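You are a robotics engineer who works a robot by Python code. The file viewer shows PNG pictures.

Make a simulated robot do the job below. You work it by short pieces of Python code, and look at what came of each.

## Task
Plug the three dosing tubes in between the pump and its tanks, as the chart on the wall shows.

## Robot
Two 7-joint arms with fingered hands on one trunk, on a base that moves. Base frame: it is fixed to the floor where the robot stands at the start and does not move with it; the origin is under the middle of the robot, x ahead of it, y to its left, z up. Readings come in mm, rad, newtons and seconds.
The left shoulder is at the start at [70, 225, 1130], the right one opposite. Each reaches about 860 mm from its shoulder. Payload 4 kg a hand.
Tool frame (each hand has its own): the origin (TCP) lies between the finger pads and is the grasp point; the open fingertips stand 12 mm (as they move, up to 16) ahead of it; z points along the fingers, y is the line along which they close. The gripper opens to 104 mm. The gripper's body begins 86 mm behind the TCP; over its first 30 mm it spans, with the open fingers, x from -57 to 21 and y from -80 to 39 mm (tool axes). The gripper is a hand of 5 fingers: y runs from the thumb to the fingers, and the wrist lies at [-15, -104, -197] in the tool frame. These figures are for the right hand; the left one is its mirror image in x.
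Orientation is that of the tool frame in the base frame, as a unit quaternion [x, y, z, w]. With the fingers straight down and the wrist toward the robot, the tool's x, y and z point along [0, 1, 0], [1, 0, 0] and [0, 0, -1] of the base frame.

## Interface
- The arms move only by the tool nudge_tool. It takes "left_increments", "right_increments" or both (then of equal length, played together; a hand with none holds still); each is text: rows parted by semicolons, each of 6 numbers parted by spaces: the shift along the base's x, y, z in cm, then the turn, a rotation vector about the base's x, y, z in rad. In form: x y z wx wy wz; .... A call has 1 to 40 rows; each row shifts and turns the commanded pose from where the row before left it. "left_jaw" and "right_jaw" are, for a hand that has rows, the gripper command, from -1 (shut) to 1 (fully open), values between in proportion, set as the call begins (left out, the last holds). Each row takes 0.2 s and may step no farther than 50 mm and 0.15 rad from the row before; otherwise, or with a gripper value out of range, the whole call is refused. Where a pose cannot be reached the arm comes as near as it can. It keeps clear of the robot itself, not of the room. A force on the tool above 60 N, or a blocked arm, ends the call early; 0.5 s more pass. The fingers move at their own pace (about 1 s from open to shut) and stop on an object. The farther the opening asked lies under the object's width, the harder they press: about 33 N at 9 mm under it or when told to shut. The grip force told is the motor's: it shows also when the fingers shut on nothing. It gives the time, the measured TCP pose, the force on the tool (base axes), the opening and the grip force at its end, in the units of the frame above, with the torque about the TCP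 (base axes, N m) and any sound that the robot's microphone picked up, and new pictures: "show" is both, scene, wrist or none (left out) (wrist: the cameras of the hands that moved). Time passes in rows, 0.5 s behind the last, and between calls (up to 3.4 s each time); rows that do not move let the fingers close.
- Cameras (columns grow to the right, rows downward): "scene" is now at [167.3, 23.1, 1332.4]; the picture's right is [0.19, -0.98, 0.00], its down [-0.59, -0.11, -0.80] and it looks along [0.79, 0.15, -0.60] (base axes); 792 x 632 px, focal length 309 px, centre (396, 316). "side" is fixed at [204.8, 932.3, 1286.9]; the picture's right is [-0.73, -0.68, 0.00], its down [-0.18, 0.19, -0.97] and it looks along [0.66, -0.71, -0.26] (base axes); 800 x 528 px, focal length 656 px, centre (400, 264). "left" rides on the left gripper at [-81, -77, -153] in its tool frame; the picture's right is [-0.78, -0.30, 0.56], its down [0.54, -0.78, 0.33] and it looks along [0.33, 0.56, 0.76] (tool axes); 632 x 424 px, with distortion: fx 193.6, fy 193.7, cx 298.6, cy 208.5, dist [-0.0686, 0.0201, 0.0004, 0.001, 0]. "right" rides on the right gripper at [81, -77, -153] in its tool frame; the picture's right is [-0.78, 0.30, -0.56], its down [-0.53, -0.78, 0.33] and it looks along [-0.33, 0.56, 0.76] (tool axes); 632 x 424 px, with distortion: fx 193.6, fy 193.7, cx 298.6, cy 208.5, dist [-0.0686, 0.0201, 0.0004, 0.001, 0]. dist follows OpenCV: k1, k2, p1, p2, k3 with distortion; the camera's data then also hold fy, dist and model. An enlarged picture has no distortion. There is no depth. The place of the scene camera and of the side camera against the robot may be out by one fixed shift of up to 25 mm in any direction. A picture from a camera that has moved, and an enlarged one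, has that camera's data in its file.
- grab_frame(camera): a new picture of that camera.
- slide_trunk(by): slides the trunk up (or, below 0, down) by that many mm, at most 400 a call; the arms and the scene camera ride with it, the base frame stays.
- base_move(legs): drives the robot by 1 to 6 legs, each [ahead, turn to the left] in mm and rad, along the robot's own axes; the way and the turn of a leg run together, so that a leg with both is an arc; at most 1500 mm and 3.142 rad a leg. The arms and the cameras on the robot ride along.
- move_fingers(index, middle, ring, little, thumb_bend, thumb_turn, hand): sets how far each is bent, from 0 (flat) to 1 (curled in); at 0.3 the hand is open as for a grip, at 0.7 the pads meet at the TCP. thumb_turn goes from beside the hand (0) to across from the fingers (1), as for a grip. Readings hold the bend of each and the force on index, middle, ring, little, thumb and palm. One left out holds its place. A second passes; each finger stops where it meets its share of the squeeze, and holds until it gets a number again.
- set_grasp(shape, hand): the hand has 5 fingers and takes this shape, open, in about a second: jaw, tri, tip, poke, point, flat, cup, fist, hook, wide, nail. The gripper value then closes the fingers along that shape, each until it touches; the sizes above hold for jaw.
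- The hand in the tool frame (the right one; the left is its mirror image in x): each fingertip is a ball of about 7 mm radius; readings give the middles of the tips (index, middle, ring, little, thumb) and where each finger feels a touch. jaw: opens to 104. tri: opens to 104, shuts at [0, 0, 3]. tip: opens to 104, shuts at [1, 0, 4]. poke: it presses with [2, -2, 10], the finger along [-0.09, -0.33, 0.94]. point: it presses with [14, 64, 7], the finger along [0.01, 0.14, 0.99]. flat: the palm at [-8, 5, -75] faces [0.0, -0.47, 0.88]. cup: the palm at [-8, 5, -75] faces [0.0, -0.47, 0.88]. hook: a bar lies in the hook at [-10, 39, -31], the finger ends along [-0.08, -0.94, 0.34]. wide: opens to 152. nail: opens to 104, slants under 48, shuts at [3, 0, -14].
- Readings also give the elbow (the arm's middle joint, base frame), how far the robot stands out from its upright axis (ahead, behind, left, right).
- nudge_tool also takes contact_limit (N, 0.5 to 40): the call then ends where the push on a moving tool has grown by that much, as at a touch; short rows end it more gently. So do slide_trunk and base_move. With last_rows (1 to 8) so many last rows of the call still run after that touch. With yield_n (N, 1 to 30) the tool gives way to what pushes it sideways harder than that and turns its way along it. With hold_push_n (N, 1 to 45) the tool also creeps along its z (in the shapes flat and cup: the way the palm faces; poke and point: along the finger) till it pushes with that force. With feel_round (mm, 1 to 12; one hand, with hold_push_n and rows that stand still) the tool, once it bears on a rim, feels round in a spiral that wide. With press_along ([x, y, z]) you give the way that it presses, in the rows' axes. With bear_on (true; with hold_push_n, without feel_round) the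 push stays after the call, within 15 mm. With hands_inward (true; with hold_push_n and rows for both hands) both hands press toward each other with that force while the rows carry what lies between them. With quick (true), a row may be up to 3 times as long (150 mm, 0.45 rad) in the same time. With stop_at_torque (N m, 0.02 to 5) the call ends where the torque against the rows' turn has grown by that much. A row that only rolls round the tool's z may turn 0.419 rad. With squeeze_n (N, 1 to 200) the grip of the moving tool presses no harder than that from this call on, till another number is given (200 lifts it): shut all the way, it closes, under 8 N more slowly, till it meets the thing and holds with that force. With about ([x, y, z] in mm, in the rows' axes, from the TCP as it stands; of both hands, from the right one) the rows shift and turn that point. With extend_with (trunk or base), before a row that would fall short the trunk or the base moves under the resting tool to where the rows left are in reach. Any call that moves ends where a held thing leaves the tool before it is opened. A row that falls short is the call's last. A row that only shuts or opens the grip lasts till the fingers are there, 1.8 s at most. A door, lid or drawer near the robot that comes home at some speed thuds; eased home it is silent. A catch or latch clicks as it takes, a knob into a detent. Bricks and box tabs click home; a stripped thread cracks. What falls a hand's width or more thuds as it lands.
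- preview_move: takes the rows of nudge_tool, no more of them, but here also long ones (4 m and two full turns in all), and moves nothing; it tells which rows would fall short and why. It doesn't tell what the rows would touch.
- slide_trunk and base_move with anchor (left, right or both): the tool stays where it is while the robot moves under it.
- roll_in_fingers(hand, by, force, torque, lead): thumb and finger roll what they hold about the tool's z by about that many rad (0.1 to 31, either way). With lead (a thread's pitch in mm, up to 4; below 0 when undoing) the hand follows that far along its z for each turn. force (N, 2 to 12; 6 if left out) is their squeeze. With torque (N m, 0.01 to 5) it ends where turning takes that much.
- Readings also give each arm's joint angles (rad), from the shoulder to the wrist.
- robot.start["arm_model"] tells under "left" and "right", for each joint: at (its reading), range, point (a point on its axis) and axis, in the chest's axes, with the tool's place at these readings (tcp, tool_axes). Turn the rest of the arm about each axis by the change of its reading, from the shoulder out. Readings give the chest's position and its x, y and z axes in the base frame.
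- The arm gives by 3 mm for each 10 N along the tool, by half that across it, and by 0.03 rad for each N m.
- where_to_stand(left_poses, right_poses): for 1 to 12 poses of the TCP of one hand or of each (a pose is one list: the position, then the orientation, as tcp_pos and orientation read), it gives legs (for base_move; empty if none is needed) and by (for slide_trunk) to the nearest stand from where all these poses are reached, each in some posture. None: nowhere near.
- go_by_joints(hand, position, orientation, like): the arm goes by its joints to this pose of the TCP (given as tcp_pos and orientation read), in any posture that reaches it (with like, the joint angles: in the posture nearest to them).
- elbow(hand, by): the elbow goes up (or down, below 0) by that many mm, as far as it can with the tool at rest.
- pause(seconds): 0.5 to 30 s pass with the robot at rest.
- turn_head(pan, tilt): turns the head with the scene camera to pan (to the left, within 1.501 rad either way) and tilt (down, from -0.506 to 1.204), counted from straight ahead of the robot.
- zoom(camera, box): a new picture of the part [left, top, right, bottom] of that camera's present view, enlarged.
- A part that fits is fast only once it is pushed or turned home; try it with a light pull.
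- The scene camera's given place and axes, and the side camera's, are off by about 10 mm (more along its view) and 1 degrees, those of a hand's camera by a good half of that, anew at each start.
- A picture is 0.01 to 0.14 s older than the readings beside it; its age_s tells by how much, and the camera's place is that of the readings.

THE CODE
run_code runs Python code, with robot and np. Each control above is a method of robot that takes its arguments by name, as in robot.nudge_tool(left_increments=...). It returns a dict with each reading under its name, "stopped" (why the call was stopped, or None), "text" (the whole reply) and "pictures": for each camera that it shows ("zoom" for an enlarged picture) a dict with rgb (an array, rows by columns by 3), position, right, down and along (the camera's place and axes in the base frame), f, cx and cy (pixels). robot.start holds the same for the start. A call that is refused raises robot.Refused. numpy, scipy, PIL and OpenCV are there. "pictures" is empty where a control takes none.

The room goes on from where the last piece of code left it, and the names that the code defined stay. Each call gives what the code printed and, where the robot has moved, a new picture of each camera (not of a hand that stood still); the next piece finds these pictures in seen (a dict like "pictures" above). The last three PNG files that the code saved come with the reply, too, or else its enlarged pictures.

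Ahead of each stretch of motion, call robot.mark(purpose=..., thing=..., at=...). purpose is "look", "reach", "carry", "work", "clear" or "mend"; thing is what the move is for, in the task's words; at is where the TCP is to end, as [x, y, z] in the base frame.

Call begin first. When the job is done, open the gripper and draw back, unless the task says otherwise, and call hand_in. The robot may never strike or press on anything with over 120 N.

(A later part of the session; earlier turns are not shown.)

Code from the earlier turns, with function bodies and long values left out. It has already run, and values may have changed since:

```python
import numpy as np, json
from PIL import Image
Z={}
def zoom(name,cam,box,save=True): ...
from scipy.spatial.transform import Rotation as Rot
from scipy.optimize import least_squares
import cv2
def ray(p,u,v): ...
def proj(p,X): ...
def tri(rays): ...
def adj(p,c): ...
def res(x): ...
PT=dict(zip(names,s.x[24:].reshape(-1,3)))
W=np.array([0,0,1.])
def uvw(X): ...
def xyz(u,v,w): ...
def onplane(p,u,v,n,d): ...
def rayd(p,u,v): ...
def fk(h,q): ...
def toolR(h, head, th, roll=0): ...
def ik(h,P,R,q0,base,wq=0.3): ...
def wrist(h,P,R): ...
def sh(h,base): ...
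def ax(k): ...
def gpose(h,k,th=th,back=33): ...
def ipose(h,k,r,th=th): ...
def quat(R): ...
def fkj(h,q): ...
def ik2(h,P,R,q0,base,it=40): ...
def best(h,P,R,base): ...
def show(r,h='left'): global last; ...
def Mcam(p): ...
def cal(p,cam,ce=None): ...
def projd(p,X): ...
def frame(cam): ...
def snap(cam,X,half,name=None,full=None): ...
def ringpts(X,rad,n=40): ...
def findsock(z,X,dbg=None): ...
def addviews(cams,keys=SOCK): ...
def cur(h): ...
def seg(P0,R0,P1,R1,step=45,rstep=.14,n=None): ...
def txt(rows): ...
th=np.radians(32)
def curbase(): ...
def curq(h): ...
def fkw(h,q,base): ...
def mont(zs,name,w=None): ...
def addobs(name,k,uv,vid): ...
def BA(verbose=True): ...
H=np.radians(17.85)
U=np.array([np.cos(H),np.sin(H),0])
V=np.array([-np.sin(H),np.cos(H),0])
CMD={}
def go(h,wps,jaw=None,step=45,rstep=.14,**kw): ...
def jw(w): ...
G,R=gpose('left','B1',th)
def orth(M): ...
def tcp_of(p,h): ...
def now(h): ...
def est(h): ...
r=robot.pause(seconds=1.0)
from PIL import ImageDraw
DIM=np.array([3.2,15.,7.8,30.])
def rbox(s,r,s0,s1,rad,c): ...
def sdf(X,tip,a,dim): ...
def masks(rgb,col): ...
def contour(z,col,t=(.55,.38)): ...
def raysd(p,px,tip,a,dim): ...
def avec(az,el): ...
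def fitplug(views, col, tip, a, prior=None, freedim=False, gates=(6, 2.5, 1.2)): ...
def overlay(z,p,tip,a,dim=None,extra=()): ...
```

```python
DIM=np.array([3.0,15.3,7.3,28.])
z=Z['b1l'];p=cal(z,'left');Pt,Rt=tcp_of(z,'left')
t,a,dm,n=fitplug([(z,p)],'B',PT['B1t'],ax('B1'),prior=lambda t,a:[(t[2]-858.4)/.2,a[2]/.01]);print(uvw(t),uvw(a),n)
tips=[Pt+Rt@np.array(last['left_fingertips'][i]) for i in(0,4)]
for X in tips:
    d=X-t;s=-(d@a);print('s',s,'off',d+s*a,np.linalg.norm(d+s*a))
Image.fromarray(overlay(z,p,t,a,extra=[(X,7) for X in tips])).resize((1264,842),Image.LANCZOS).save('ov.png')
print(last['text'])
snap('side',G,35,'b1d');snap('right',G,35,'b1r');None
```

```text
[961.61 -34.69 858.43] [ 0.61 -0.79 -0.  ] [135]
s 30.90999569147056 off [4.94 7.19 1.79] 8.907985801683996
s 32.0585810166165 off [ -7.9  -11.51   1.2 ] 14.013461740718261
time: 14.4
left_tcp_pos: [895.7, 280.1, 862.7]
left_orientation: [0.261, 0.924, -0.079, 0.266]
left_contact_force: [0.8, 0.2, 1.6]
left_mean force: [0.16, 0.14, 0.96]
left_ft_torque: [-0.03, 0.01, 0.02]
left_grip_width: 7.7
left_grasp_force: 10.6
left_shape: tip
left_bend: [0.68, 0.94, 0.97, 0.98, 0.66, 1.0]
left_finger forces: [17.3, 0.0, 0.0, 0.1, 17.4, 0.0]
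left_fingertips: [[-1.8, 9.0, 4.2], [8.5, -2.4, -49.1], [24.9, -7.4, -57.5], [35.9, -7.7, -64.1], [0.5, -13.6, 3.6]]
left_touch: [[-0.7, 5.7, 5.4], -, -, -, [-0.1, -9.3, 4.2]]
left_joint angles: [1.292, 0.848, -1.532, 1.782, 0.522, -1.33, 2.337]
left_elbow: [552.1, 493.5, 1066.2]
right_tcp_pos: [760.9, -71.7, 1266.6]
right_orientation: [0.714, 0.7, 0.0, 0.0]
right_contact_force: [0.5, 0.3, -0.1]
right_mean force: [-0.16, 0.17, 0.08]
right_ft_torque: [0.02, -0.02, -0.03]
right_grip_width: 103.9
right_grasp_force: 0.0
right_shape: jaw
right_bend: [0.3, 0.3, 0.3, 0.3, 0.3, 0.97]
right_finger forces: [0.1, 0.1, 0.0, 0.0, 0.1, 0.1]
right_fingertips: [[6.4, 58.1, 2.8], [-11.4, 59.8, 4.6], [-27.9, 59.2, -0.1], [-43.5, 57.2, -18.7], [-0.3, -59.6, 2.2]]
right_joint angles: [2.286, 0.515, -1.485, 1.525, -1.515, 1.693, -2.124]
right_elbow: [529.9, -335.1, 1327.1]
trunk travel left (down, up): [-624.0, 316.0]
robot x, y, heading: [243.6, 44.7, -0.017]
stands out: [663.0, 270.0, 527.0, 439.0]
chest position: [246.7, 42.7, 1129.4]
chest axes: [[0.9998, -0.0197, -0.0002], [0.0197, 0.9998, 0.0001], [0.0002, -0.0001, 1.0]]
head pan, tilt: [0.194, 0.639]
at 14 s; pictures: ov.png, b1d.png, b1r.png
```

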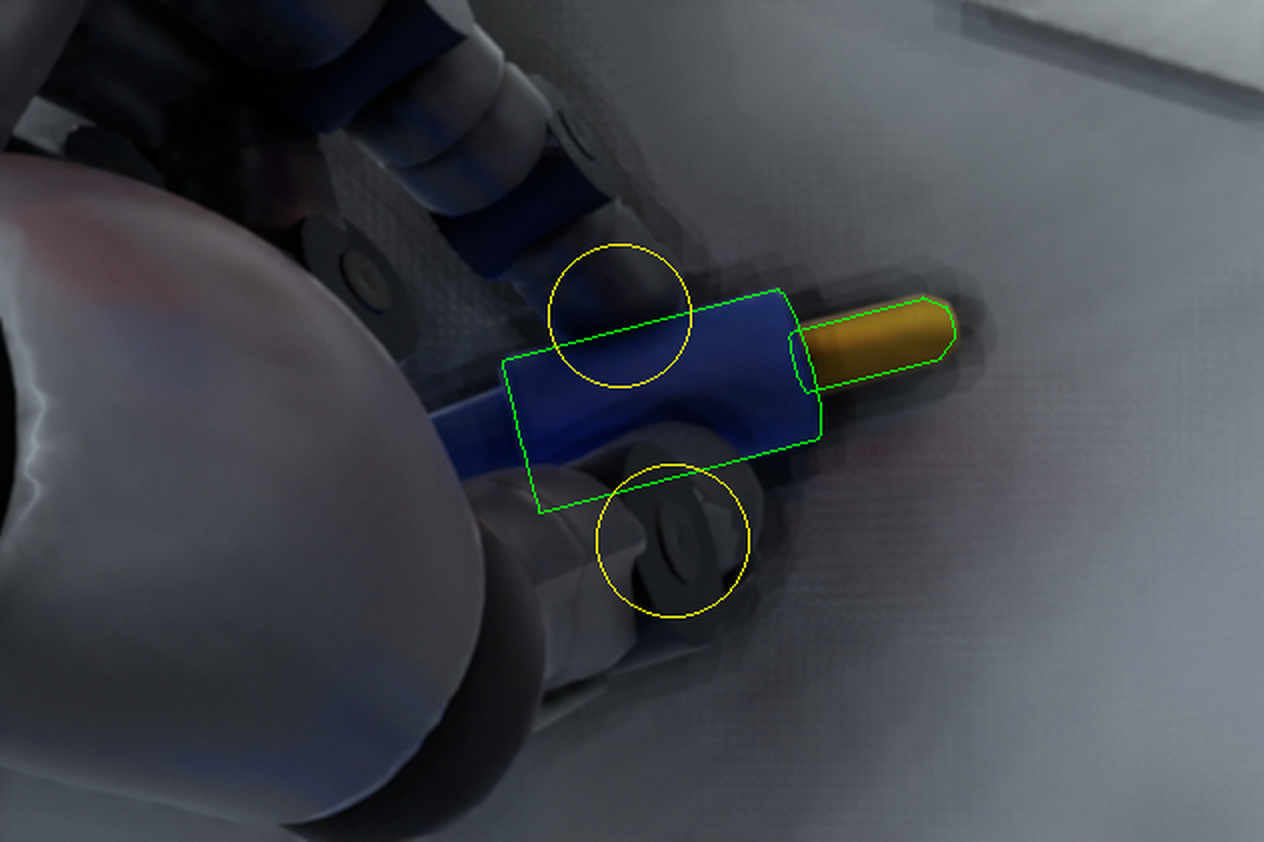

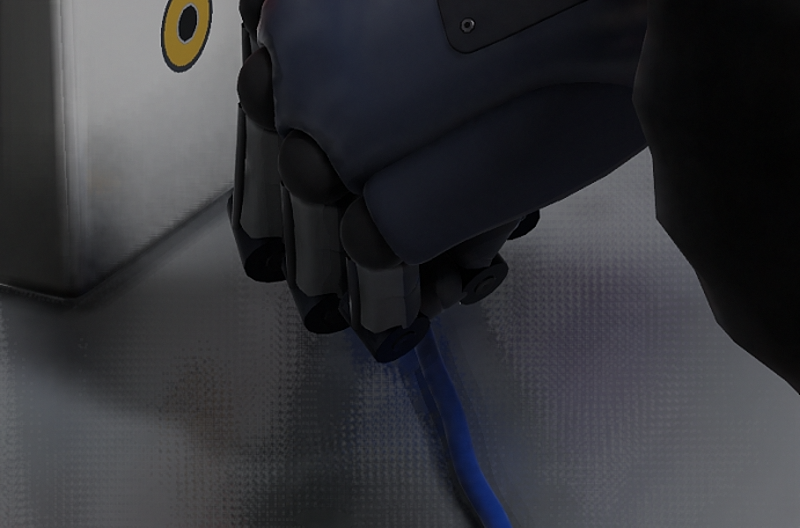

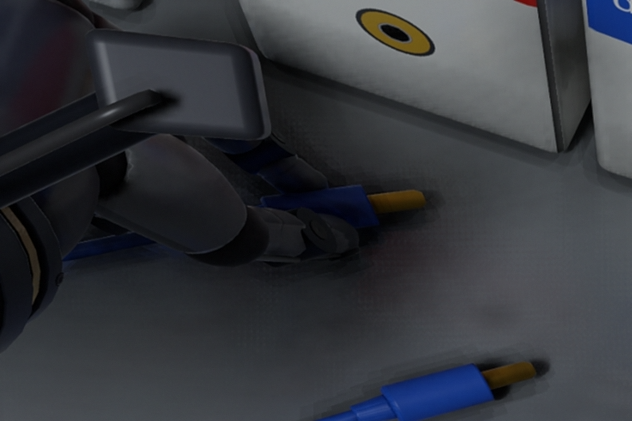

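```python
PL={'left':(Rt.T@(t-Pt),Rt.T@a)};print(PL)
def align(a,b):
    v=np.cross(a,b);s=np.linalg.norm(v);return Rot.from_rotvec(v/max(s,1e-12)*np.arctan2(s,a@b)).as_matrix()
def inspose(h,k,gap,roll=None,R=None):
    tp,ap=PL[h]
    if R is None:R=toolR(h,H,th,np.radians(roll))
    R=align(R@ap,U)@R
    return PT[k]-gap*U-R@tp,R
def slerp(R0,R1,s):return Rot.from_rotvec(s*Rot.from_matrix(R1@R0.T).as_rotvec()).as_matrix()@R0
from scipy.interpolate import CubicSpline
def smooth(pts,R0,R1,step=28,s0=0.08,s1=0.9,rstep=.12):
    pts=np.array(pts);d=np.r_[0,np.cumsum(np.linalg.norm(np.diff(pts,axis=0),axis=1)**.75)];cs=CubicSpline(d/d[-1],pts,bc_type='natural')
    f=cs(np.linspace(0,1,400));L=np.r_[0,np.cumsum(np.linalg.norm(np.diff(f,axis=0),axis=1))]
    ang=np.linalg.norm(Rot.from_matrix(R1@R0.T).as_rotvec());n=int(max(3,np.ceil(1.3*L[-1]/step),np.ceil(1.3*ang/rstep/(s1-s0))))
    e=np.linspace(0,1,n+1)[1:];e=e-.35*np.sin(2*np.pi*e)/(2*np.pi);out=[]
    for s in e:
        X=np.array([np.interp(s*L[-1],L,f[:,i]) for i in range(3)]);out.append((X,slerp(R0,R1,np.clip((s-s0)/(s1-s0),0,1))))
    return out
P0,R0=est('left');P1_,R1_=inspose('left','P1',16,roll=10);print(uvw(P1_))
wp=smooth([P0,P0+[0,0,25]-3*U,xyz(930,50,935),xyz(928,170,945),P1_-12*U-15*V+8*W,P1_],R0,R1_)
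CMD['left']=(P0,R0)
t_=go('left',wp,preview=True)
if 'short' not in t_:
    robot.mark(purpose='carry',thing='blue dosing tube plug to pump 1',at=P1_.tolist())
    r=go('left',wp);print(r['left_touch'] if 'left_touch' in r else None)
CMD.clear()
X=PT['P1']-22*U
snap('left',X,38,'l');snap('scene',X,38,'s');snap('side',X,38,'d');None
```

```text
{'left': (array([-26.57,  -1.23,  22.  ]), array([-0.84, -0.05,  0.53]))}
[949.98 250.46 905.65]
15 rows every row is in reach
left fingertips at the last pose, as now bent (base frame): [[828.0, 539.0, 901.0], [794.0, 521.0, 942.0], [778.0, 511.0, 942.0], [767.0, 506.0, 942.0], [834.0, 517.0, 904.0]]
stopped: None t 18.1
 uvw [950.85 251.13 907.3 ] F(uvw) [-0.28 -0.86 -0.7 ] T [0.0, 0.02, 0.03] w 9.6 g 11.3 ff [10.4, 0.0, 0.1, 0.0, 10.3, 0.0]
 | left joints allow a turn about the tool's z of: [2.094, -0.698]
 err [0.87 0.66 1.65] [ 0.33 -0.41 -0.23] tips [-1.0, 10.5, 4.3] [-0.7, -14.5, 2.2]
[[-1.3, 5.1, 4.9], None, None, None, [0.1, -9.3, 4.5]]
at 18 s; pictures: scene, left, side, l.png, s.png, d.png
```

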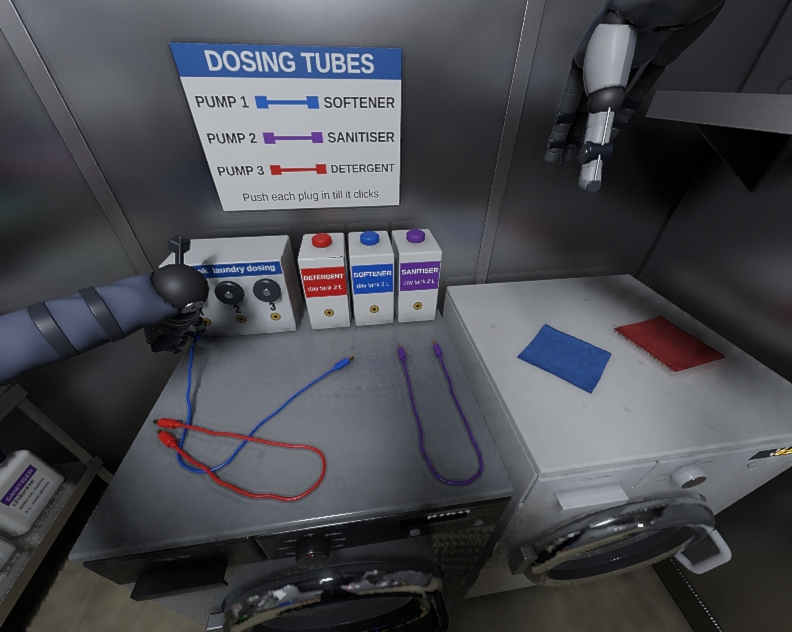

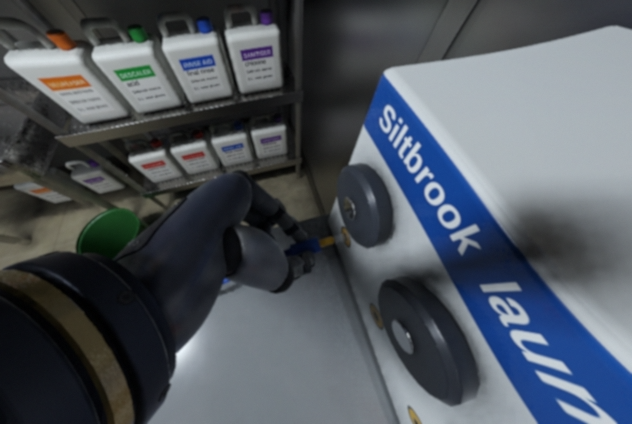

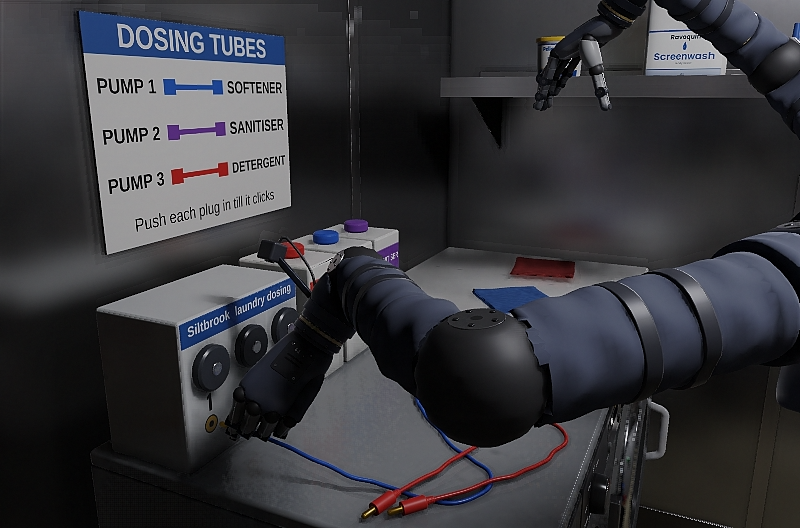

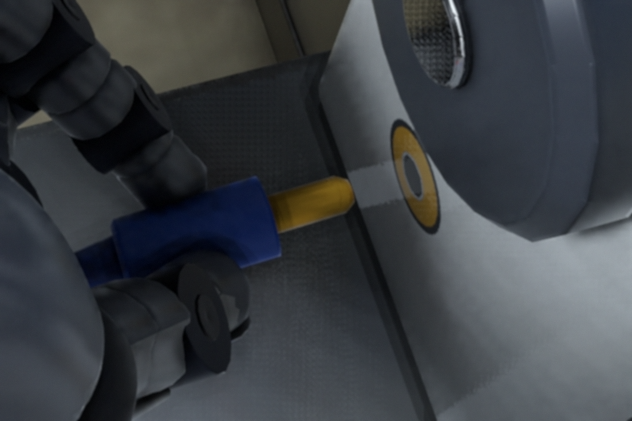

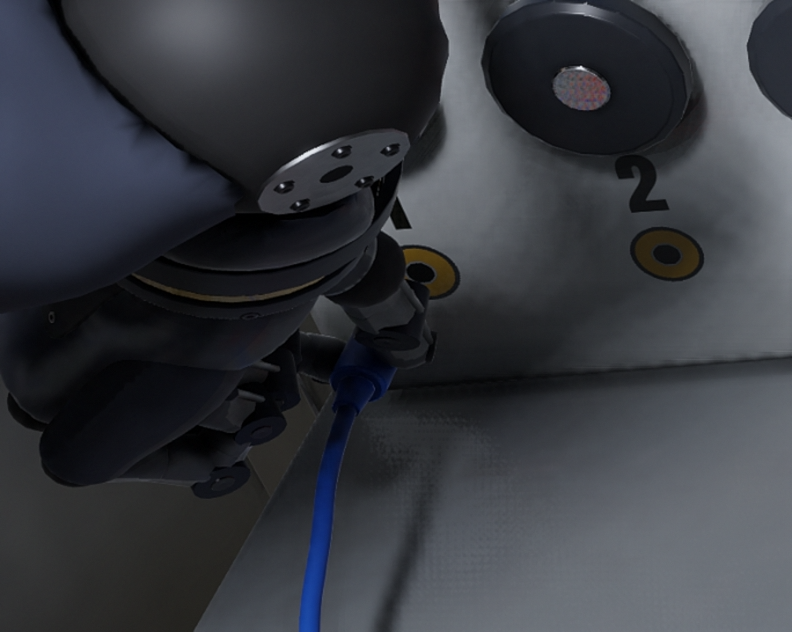

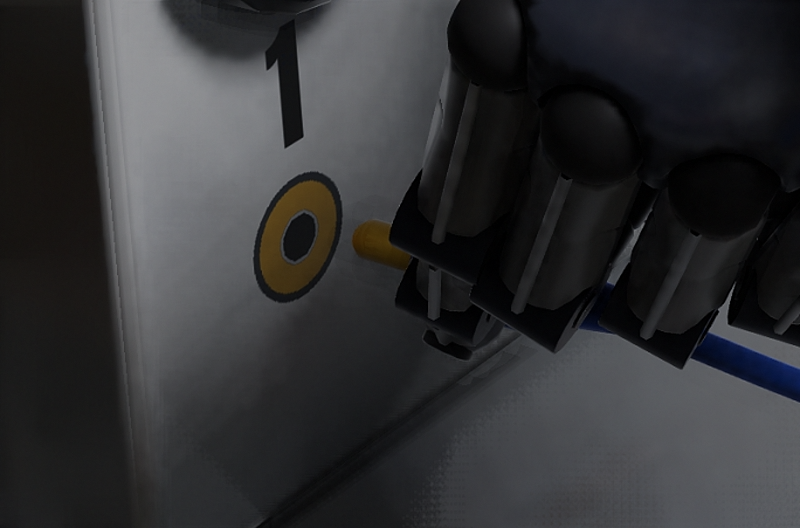

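```python
def anchored(z,X,uv):
    p=cal(z,z['cam']);o,d=ray(p,*uv);e=(X-o)-d*((X-o)@d);q=dict(p);q['position']=o+e;return q,e
def measure(h,k,col,items,name='ov',sig=(2,.08)):
    vw=[]
    for n,uv in items:
        z=Z[n]
        if uv is None:
            f=findsock(z,PT[k]);uv=None if f is None else f[0]
        if uv is None:vw.append((z,cal(z,z['cam'])));print(n,'no socket')
        else:
            p,e=anchored(z,PT[k],uv);vw.append((z,p));print(n,'socket',np.round(uv,1),'shift',uvw(e))
    Pt,Rt=now(h);t0=Pt+Rt@PL[h][0];a0=Rt@PL[h][1]
    t,a,_,n=fitplug(vw,col,t0,a0,prior=lambda t,a:np.r_[(t-30*a-t0+30*a0)/sig[0]*.5,(a-a0)/sig[1]*.5])
    print('pts',n,'tip-socket uvw',uvw(t-PT[k]),'yaw,pitch deg',np.degrees([np.arcsin(a@V),np.arcsin(a[2])]),'in tool',Rt.T@(t-Pt),Rt.T@a)
    mont([overlay(z,p,t,a,extra=[(PT[k],.5),(t+a*((PT[k]-t)@U),.25)]) for z,p in vw],name)
    return t,a,Pt,Rt
print(findsock(Z['l'],PT['P1']),findsock(Z['d'],PT['P1']))
t,a,Pt,Rt=measure('left','P1','B',[('l',(413.5,175.5)),('d',None),('s',(421,271))])
snap('scene',xyz(760,260,858),70,'reds');None
```

```text
None (array([297.79, 236.92]), 0.9898473359522056)
l socket [413.5 175.5] shift [ 1.39 -0.6   0.32]
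d socket [297.8 236.9] shift [-0.09 -0.05 -0.05]
s socket [421 271] shift [-0.3   0.1  -0.34]
pts [154, 51, 35] tip-socket uvw [-13.62  -0.29   3.07] yaw,pitch deg [1.95 2.14] in tool [-28.67  -0.93  21.35] [-0.87 -0.02  0.5 ]
at 18 s; pictures: reds.png
```

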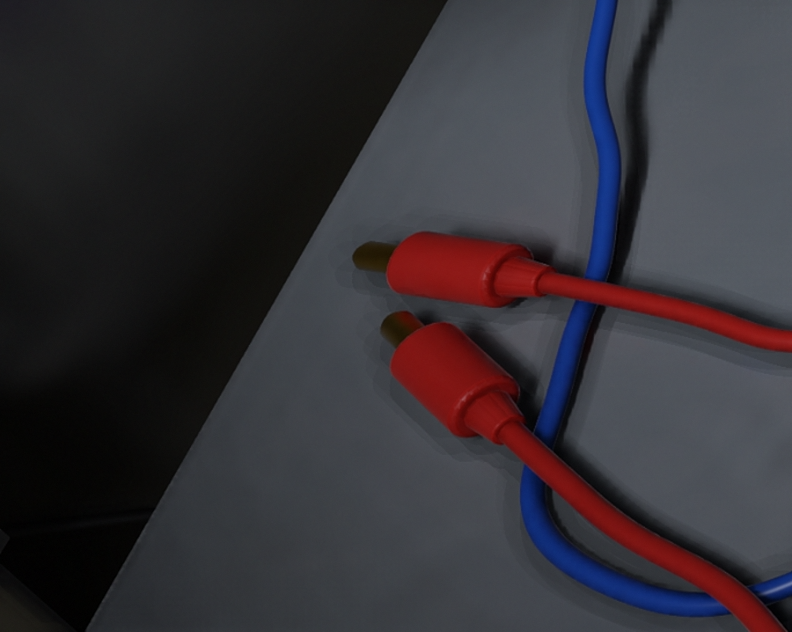

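View /workdir/runs/start0/ov.png

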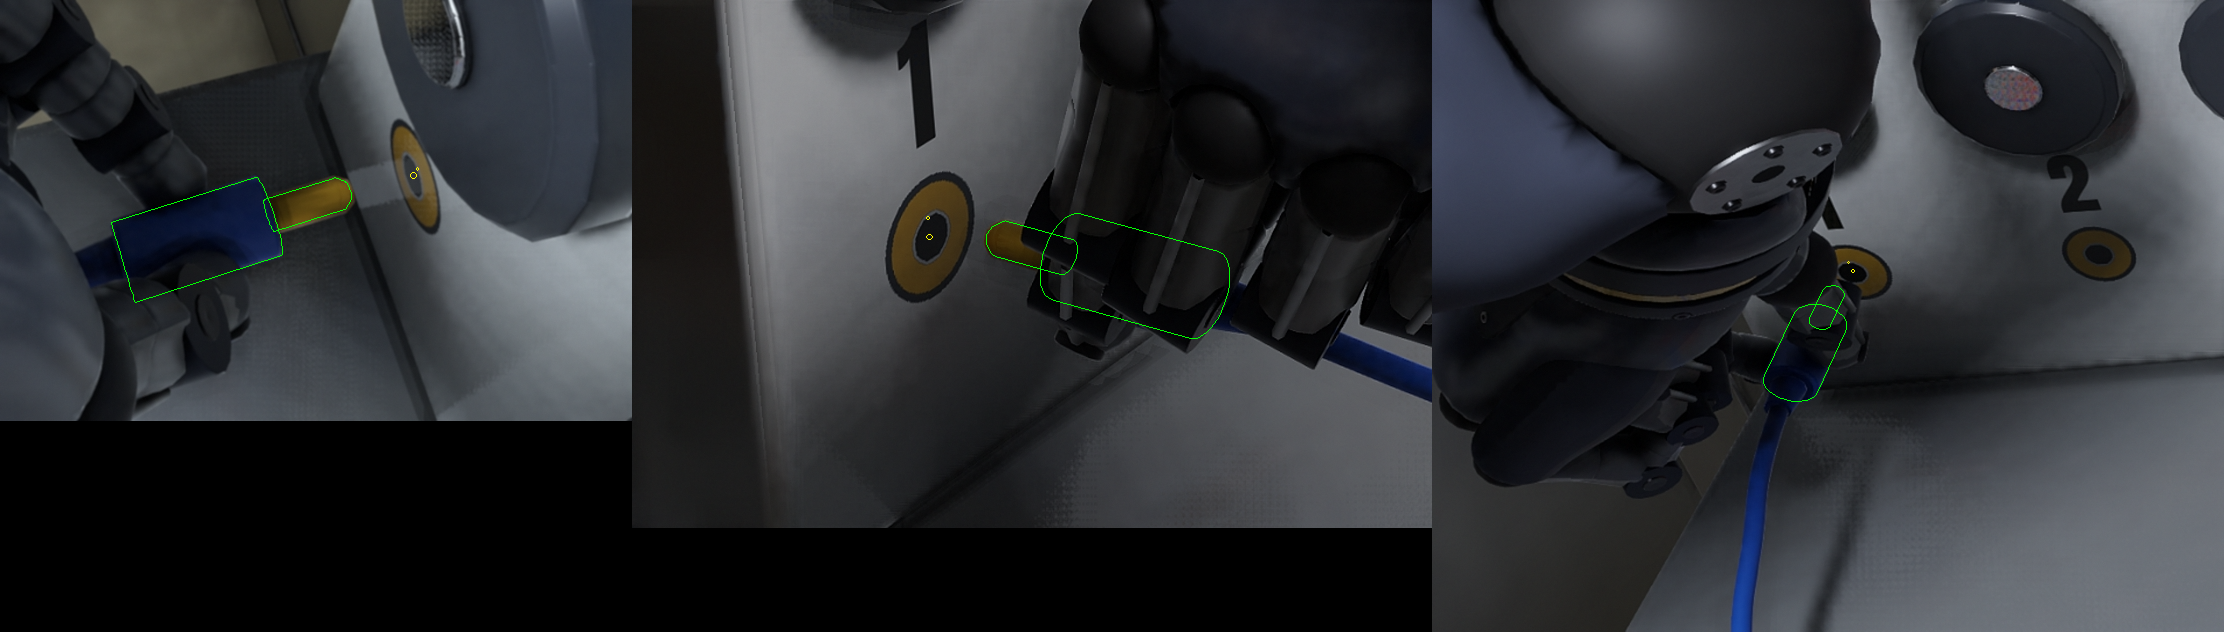

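```python
def correct(h,k,t,a,Pt,Rt,gap,n=3,rot=1.0):
    PL[h]=(Rt.T@(t-Pt),Rt.T@a)
    Rc=slerp(np.eye(3),align(a,U),rot);P1=PT[k]-gap*U-Rc@(t-Pt)
    rows=seg(Pt,Rt,P1,Rc@Rt,n=n);r=robot.nudge_tool(**{h+'_increments':txt(rows+[np.zeros(6)])});show(r,h);return r
robot.mark(purpose='work',thing='blue dosing tube plug into pump 1',at=(Pt+28*U-3*W).tolist())
correct('left','P1',t,a,Pt,Rt,4)
X=PT['P1']-15*U
snap('left',X,33,'l');snap('scene',X,38,'s');snap('side',X,30,'d');None
```

```text
stopped: None t 19.3
 uvw [959.92 251.57 903.9 ] F(uvw) [-0.28 -0.86 -0.2 ] T [-0.03, 0.0, 0.01] w 9.3 g 11.1 ff [9.9, 0.1, 0.0, 0.0, 9.8, 0.1]
 | left joints allow a turn about the tool's z of: [1.92, -0.698]
at 19 s; pictures: scene, left, side, l.png, s.png, d.png
```

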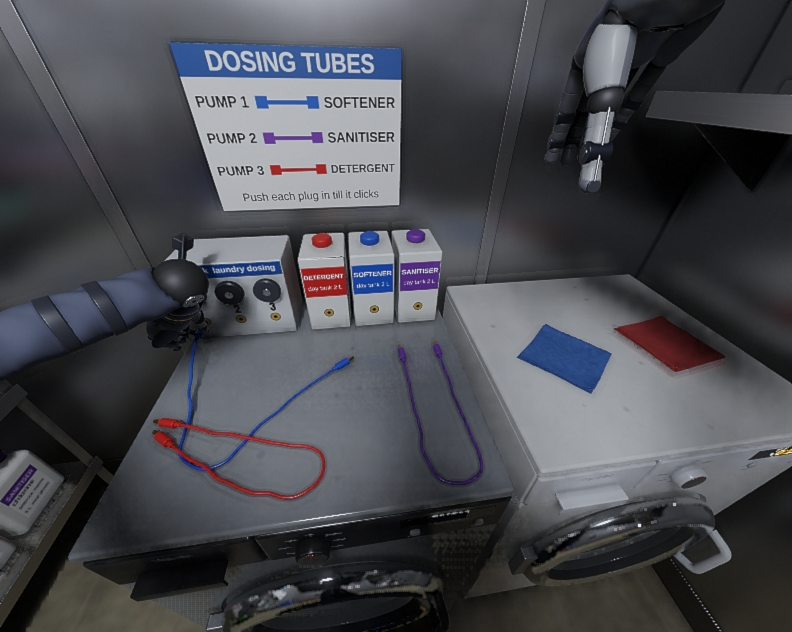

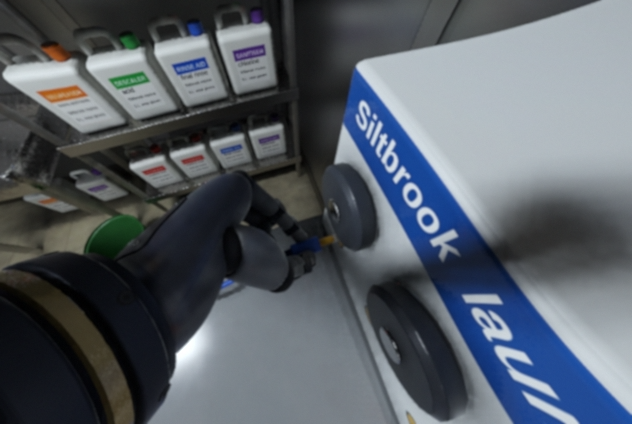

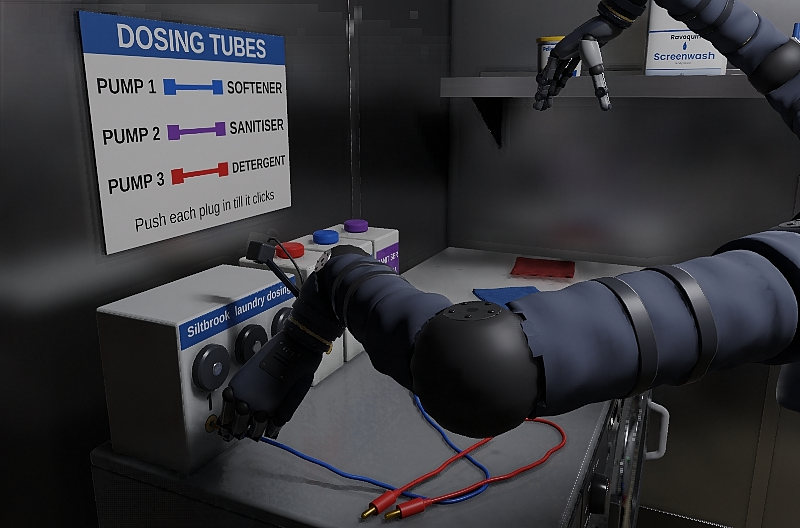

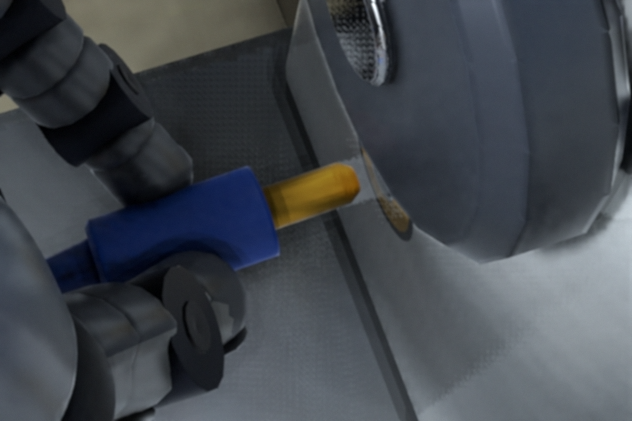

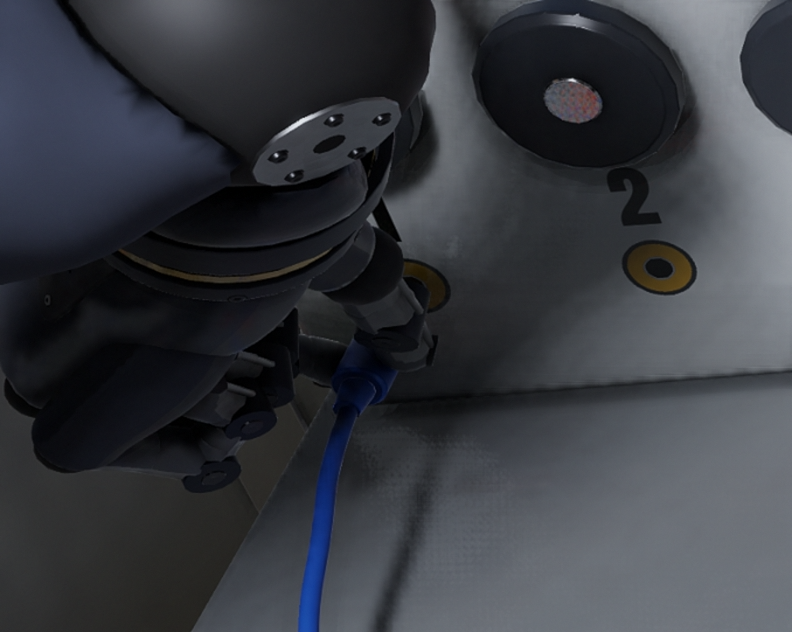

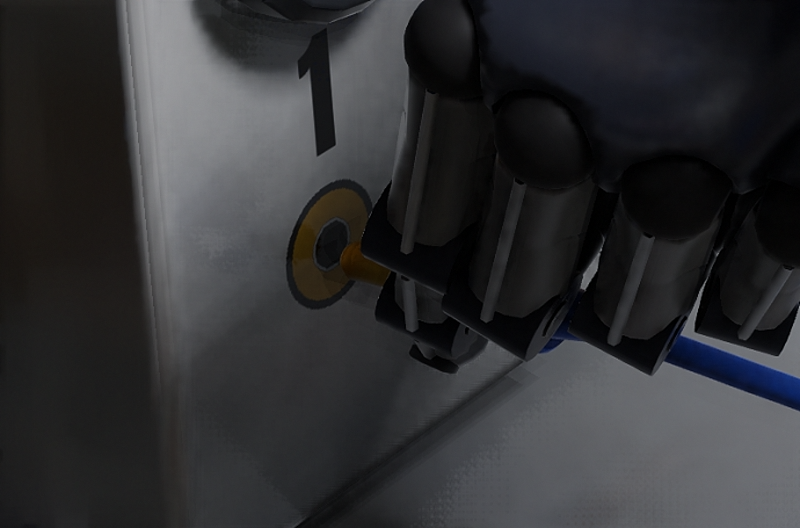

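```python
def tiptri(k,items):
    rays=[]
    for n,suv,tuv in items:
        z=Z[n];p=anchored(z,PT[k],suv)[0] if suv is not None else cal(z,z['cam']);rays.append(ray(p,*tuv))
    X,e=tri(rays);print('tip-socket',uvw(X-PT[k]),e);return X
p=cal(Z['d'],'side');print(proj(p,PT['P1']),proj(p,PT['P1']-4*U))
X=tiptri('P1',[('l',(386,172),(358,180)),('d',(331,244),(346,260))])
Image.fromarray(np.clip(Z['d']['rgb'][170:330,260:440].astype(float)*2.5,0,255).astype(np.uint8)).resize((900,800),Image.LANCZOS).save('c.png')
```

```text
[330.54 244.45] [348.75 249.24]
tip-socket [-4.08  0.7  -1.83] [0.28046713372187376, 0.28046713372219817]
at 19 s; pictures: c.png
```

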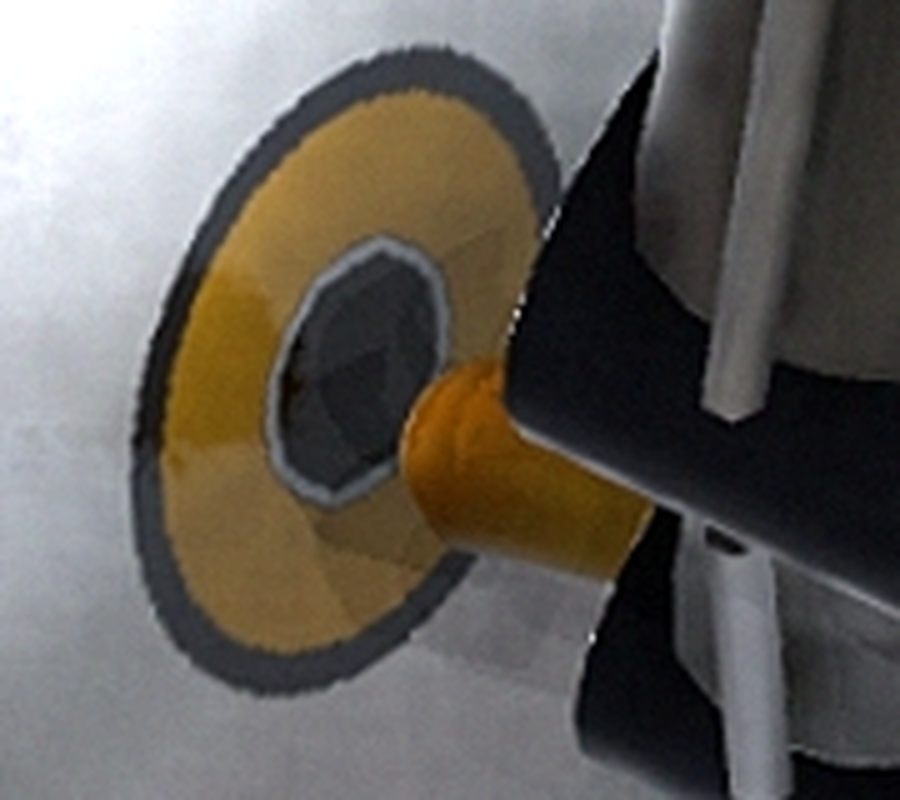

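```python
def rowsv(*vs):return txt([np.r_[v,0,0,0] for v in vs])
Pa=now('left')[0]
r=robot.nudge_tool(left_increments=rowsv(xyz(1,-.5,1.6),*[xyz(1.5,0,0)]*14),contact_limit=12);show(r);print(r['left_touch'],r['left_fingertips'])
print('moved',uvw(now('left')[0]-Pa))
snap('left',X,33,'l');snap('scene',X,38,'s');snap('side',X,30,'d');None
```

```text
stopped: stopped in row 15 (left hand): the force on the tool changed by as much as was asked; the commanded pose now lies on the row's line, as far along as the tool got t 23.2
 uvw [976.73 255.82 909.6 ] F(uvw) [-4.68 -0.49  3.2 ] T [-0.03, 0.03, 0.08] w 4.6 g 24.7 ff [17.8, 0.1, 0.1, 0.0, 19.3, 0.0]
 | left joints allow a turn about the tool's z of: [1.92, -0.873]
 | stopped in row 15 (left hand): the force on the tool changed by as much as was asked; the commanded pose now lies on the row's line, as far along as the tool got
[[2.2, 3.3, 9.6], None, None, None, [6.6, -5.8, 7.0]] [[-2.0, 5.2, 3.3], [7.9, -2.2, -58.1], [24.7, -4.0, -65.3], [36.9, -5.7, -69.7], [2.0, -6.4, 1.7]]
moved [17.58  2.73  6.63]
at 23 s; pictures: scene, left, side, l.png, s.png, d.png
```

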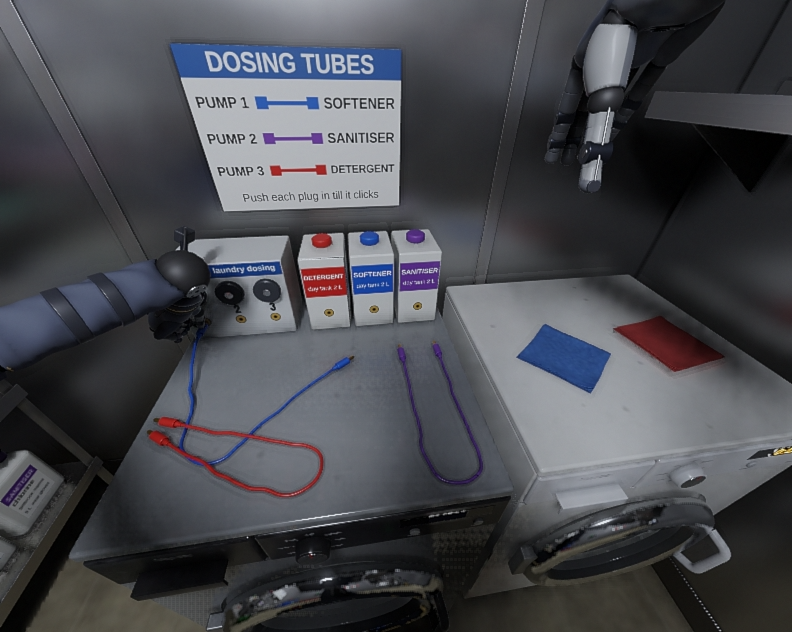

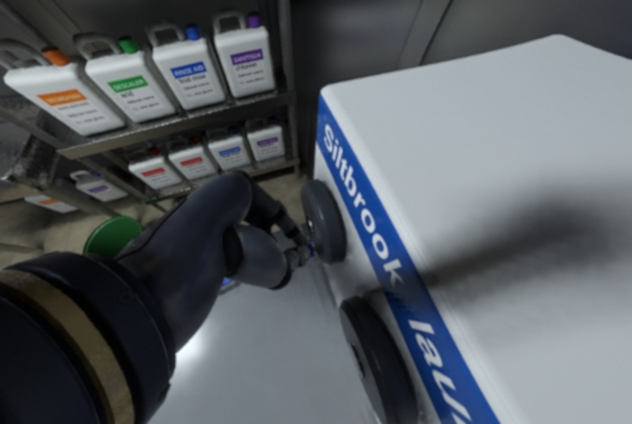

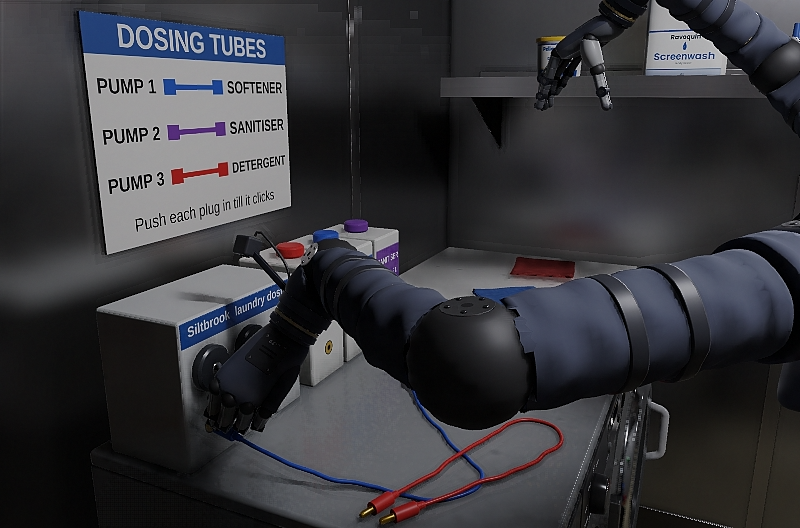

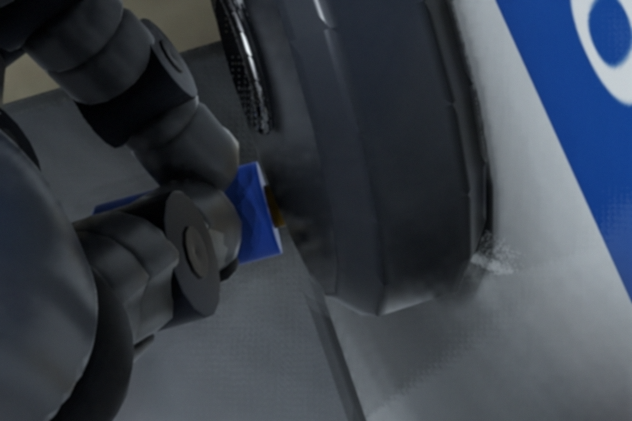

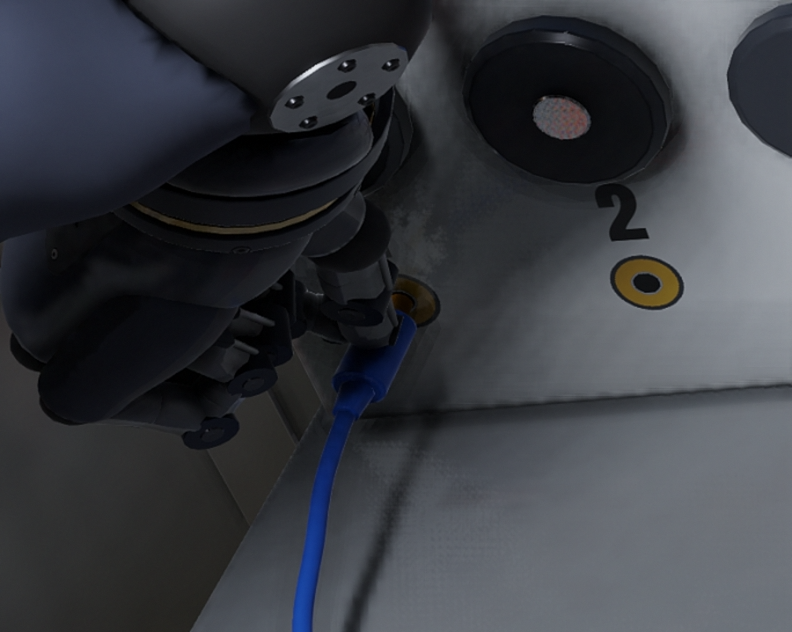

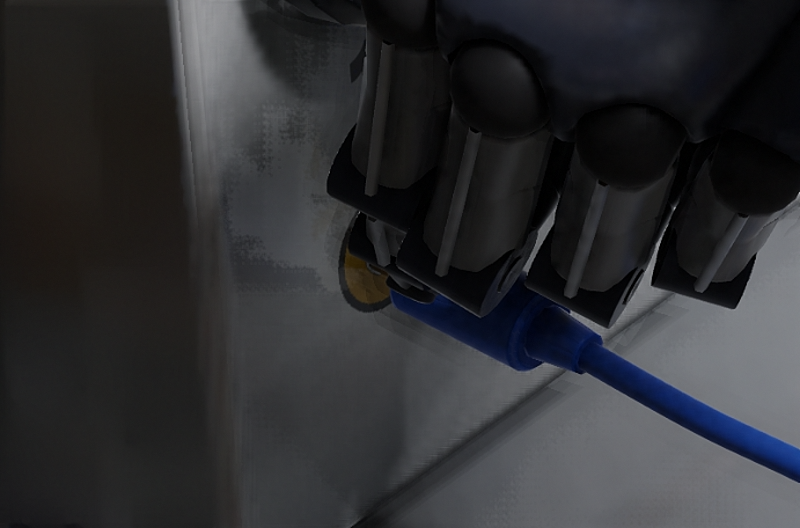

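```python
vw=[(Z[n],cal(Z[n],Z[n]['cam'])) for n in('l','d','s')]
t,a,_,n=fitplug(vw,'B',PT['P1']+6*U,avec(H,.12),gates=(8,4,2,1.2))
print(n,uvw(t-PT['P1']),np.degrees([np.arcsin(a@V),np.arcsin(a[2])]),'at face',uvw(t+a*((PT['P1']-t)@U)-PT['P1']))
Pt,Rt=now('left');tips=[Pt+Rt@np.array(last['left_fingertips'][i]) for i in(0,4)]
for X_ in tips:
    d=X_-t;s=-(d@a);print('s',s,'off',uvw(d+s*a),np.linalg.norm(d+s*a))
def br(im,g=2):return np.clip(im.astype(float)*g,0,255).astype(np.uint8)
mont([br(overlay(z,p,t,a,extra=[(X_,7) for X_ in tips])) for z,p in vw[1:]],'ov');print(last['text'])
```

```text
[22, 95, 73] [ 7.08 -0.43  0.63] [-4.04  8.34] at face [ 0.09  0.07 -0.39]
s 27.24018826300529 off [-0.83  8.3   9.67] 12.771119778206284
s 30.137447958848107 off [-1.93 -3.55 11.4 ] 12.099022873951705
time: 23.2
left_tcp_pos: [851.3, 542.9, 909.6]
left_orientation: [-0.183, 0.946, -0.036, 0.266]
left_contact_force: [-4.3, -1.9, 3.2]
left_ft_torque: [-0.03, 0.03, 0.08]
left_grip_width: 4.6
left_grasp_force: 24.7
left_shape: tip
left_bend: [0.71, 1.0, 1.0, 1.0, 0.67, 1.0]
left_finger forces: [17.8, 0.1, 0.1, 0.0, 19.3, 0.0]
left_fingertips: [[-2.0, 5.2, 3.3], [7.9, -2.2, -58.1], [24.7, -4.0, -65.3], [36.9, -5.7, -69.7], [2.0, -6.4, 1.7]]
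left_touch: [[2.2, 3.3, 9.6], -, -, -, [6.6, -5.8, 7.0]]
left_joint angles: [1.333, 1.119, -1.372, 1.559, 0.801, -1.62, 2.566]
left_elbow: [485.4, 555.1, 1095.2]
right_tcp_pos: [759.1, -71.4, 1267.0]
right_orientation: [0.714, 0.7, 0.001, 0.0]
right_contact_force: [0.0, -0.7, 0.5]
right_ft_torque: [-0.03, -0.01, -0.01]
right_grip_width: 103.9
right_grasp_force: 0.1
right_shape: jaw
right_bend: [0.3, 0.3, 0.3, 0.3, 0.3, 0.97]
right_finger forces: [0.0, 0.1, 0.0, 0.1, 0.0, 0.0]
right_fingertips: [[6.4, 58.1, 2.8], [-11.4, 59.8, 4.6], [-27.9, 59.2, -0.1], [-43.5, 57.2, -18.7], [-0.3, -59.6, 2.2]]
right_joint angles: [2.286, 0.515, -1.485, 1.525, -1.515, 1.693, -2.124]
right_elbow: [533.1, -331.9, 1325.7]
left joints allow a turn about the tool's z of: [1.92, -0.873]
trunk travel left (down, up): [-625.0, 315.0]
robot x, y, heading: [243.6, 44.7, -0.018]
stands out: [607.0, 270.0, 580.0, 440.0]
chest position: [245.8, 43.0, 1128.9]
chest axes: [[0.9998, -0.0201, 0.0011], [0.0201, 0.9998, 0.0003], [-0.0011, -0.0003, 1.0]]
head pan, tilt: [0.194, 0.639]
stopped in row 15 (left hand): the force on the tool changed by as much as was asked; the commanded pose now lies on the row's line, as far along as the tool got
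at 23 s; pictures: ov.png
```

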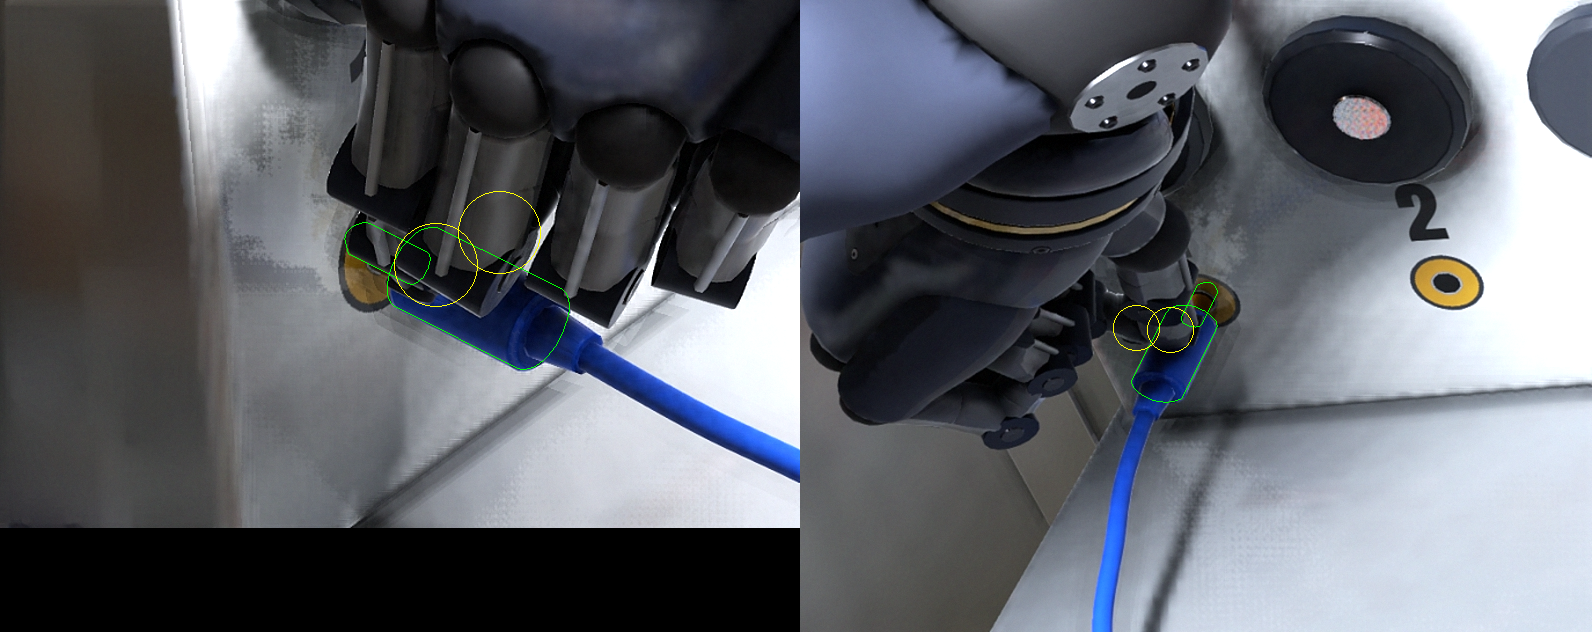

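```python
robot.mark(purpose='mend',thing='blue dosing tube plug at pump 1',at=(Pt-13*W-4*U).tolist())
r=robot.nudge_tool(left_increments=rowsv(xyz(-1,0,0),xyz(-1,0,0),xyz(0,0,0)),left_jaw=jw(34));show(r);print(r['left_fingertips'])
snap('left',X,33,'l');snap('scene',X,38,'s');snap('side',X,30,'d')
vw=[(Z[n],cal(Z[n],Z[n]['cam'])) for n in('l','d','s')]
t,a,_,n=fitplug(vw,'B',t,a,gates=(6,3,1.2))
print(n,uvw(t-PT['P1']),np.degrees([np.arcsin(a@V),np.arcsin(a[2])]),'at face',uvw(t+a*((PT['P1']-t)@U)-PT['P1']))
mont([br(overlay(z,p,t,a)) for z,p in vw],'ov')
```

```text
stopped: None t 25.6
 uvw [976.02 254.9  907.6 ] F(uvw) [ 0.58 -0.82 -0.9 ] T [0.0, -0.01, 0.02] w 32.4 g 0.0 ff [0.1, 0.0, 0.0, 0.0, 0.0, 0.0]
 | left joints allow a turn about the tool's z of: [1.92, -0.873]
[[0.3, 24.3, 3.9], [9.3, -3.6, -46.0], [24.8, -6.8, -55.6], [36.7, -7.3, -62.1], [-0.1, -25.2, 3.3]]
[154, 9, 63] [ 4.28  1.32 -1.14] [-1.68  5.78] at face [ 0.02  1.45 -1.57]
at 26 s; pictures: scene, left, side, l.png, s.png, d.png
```

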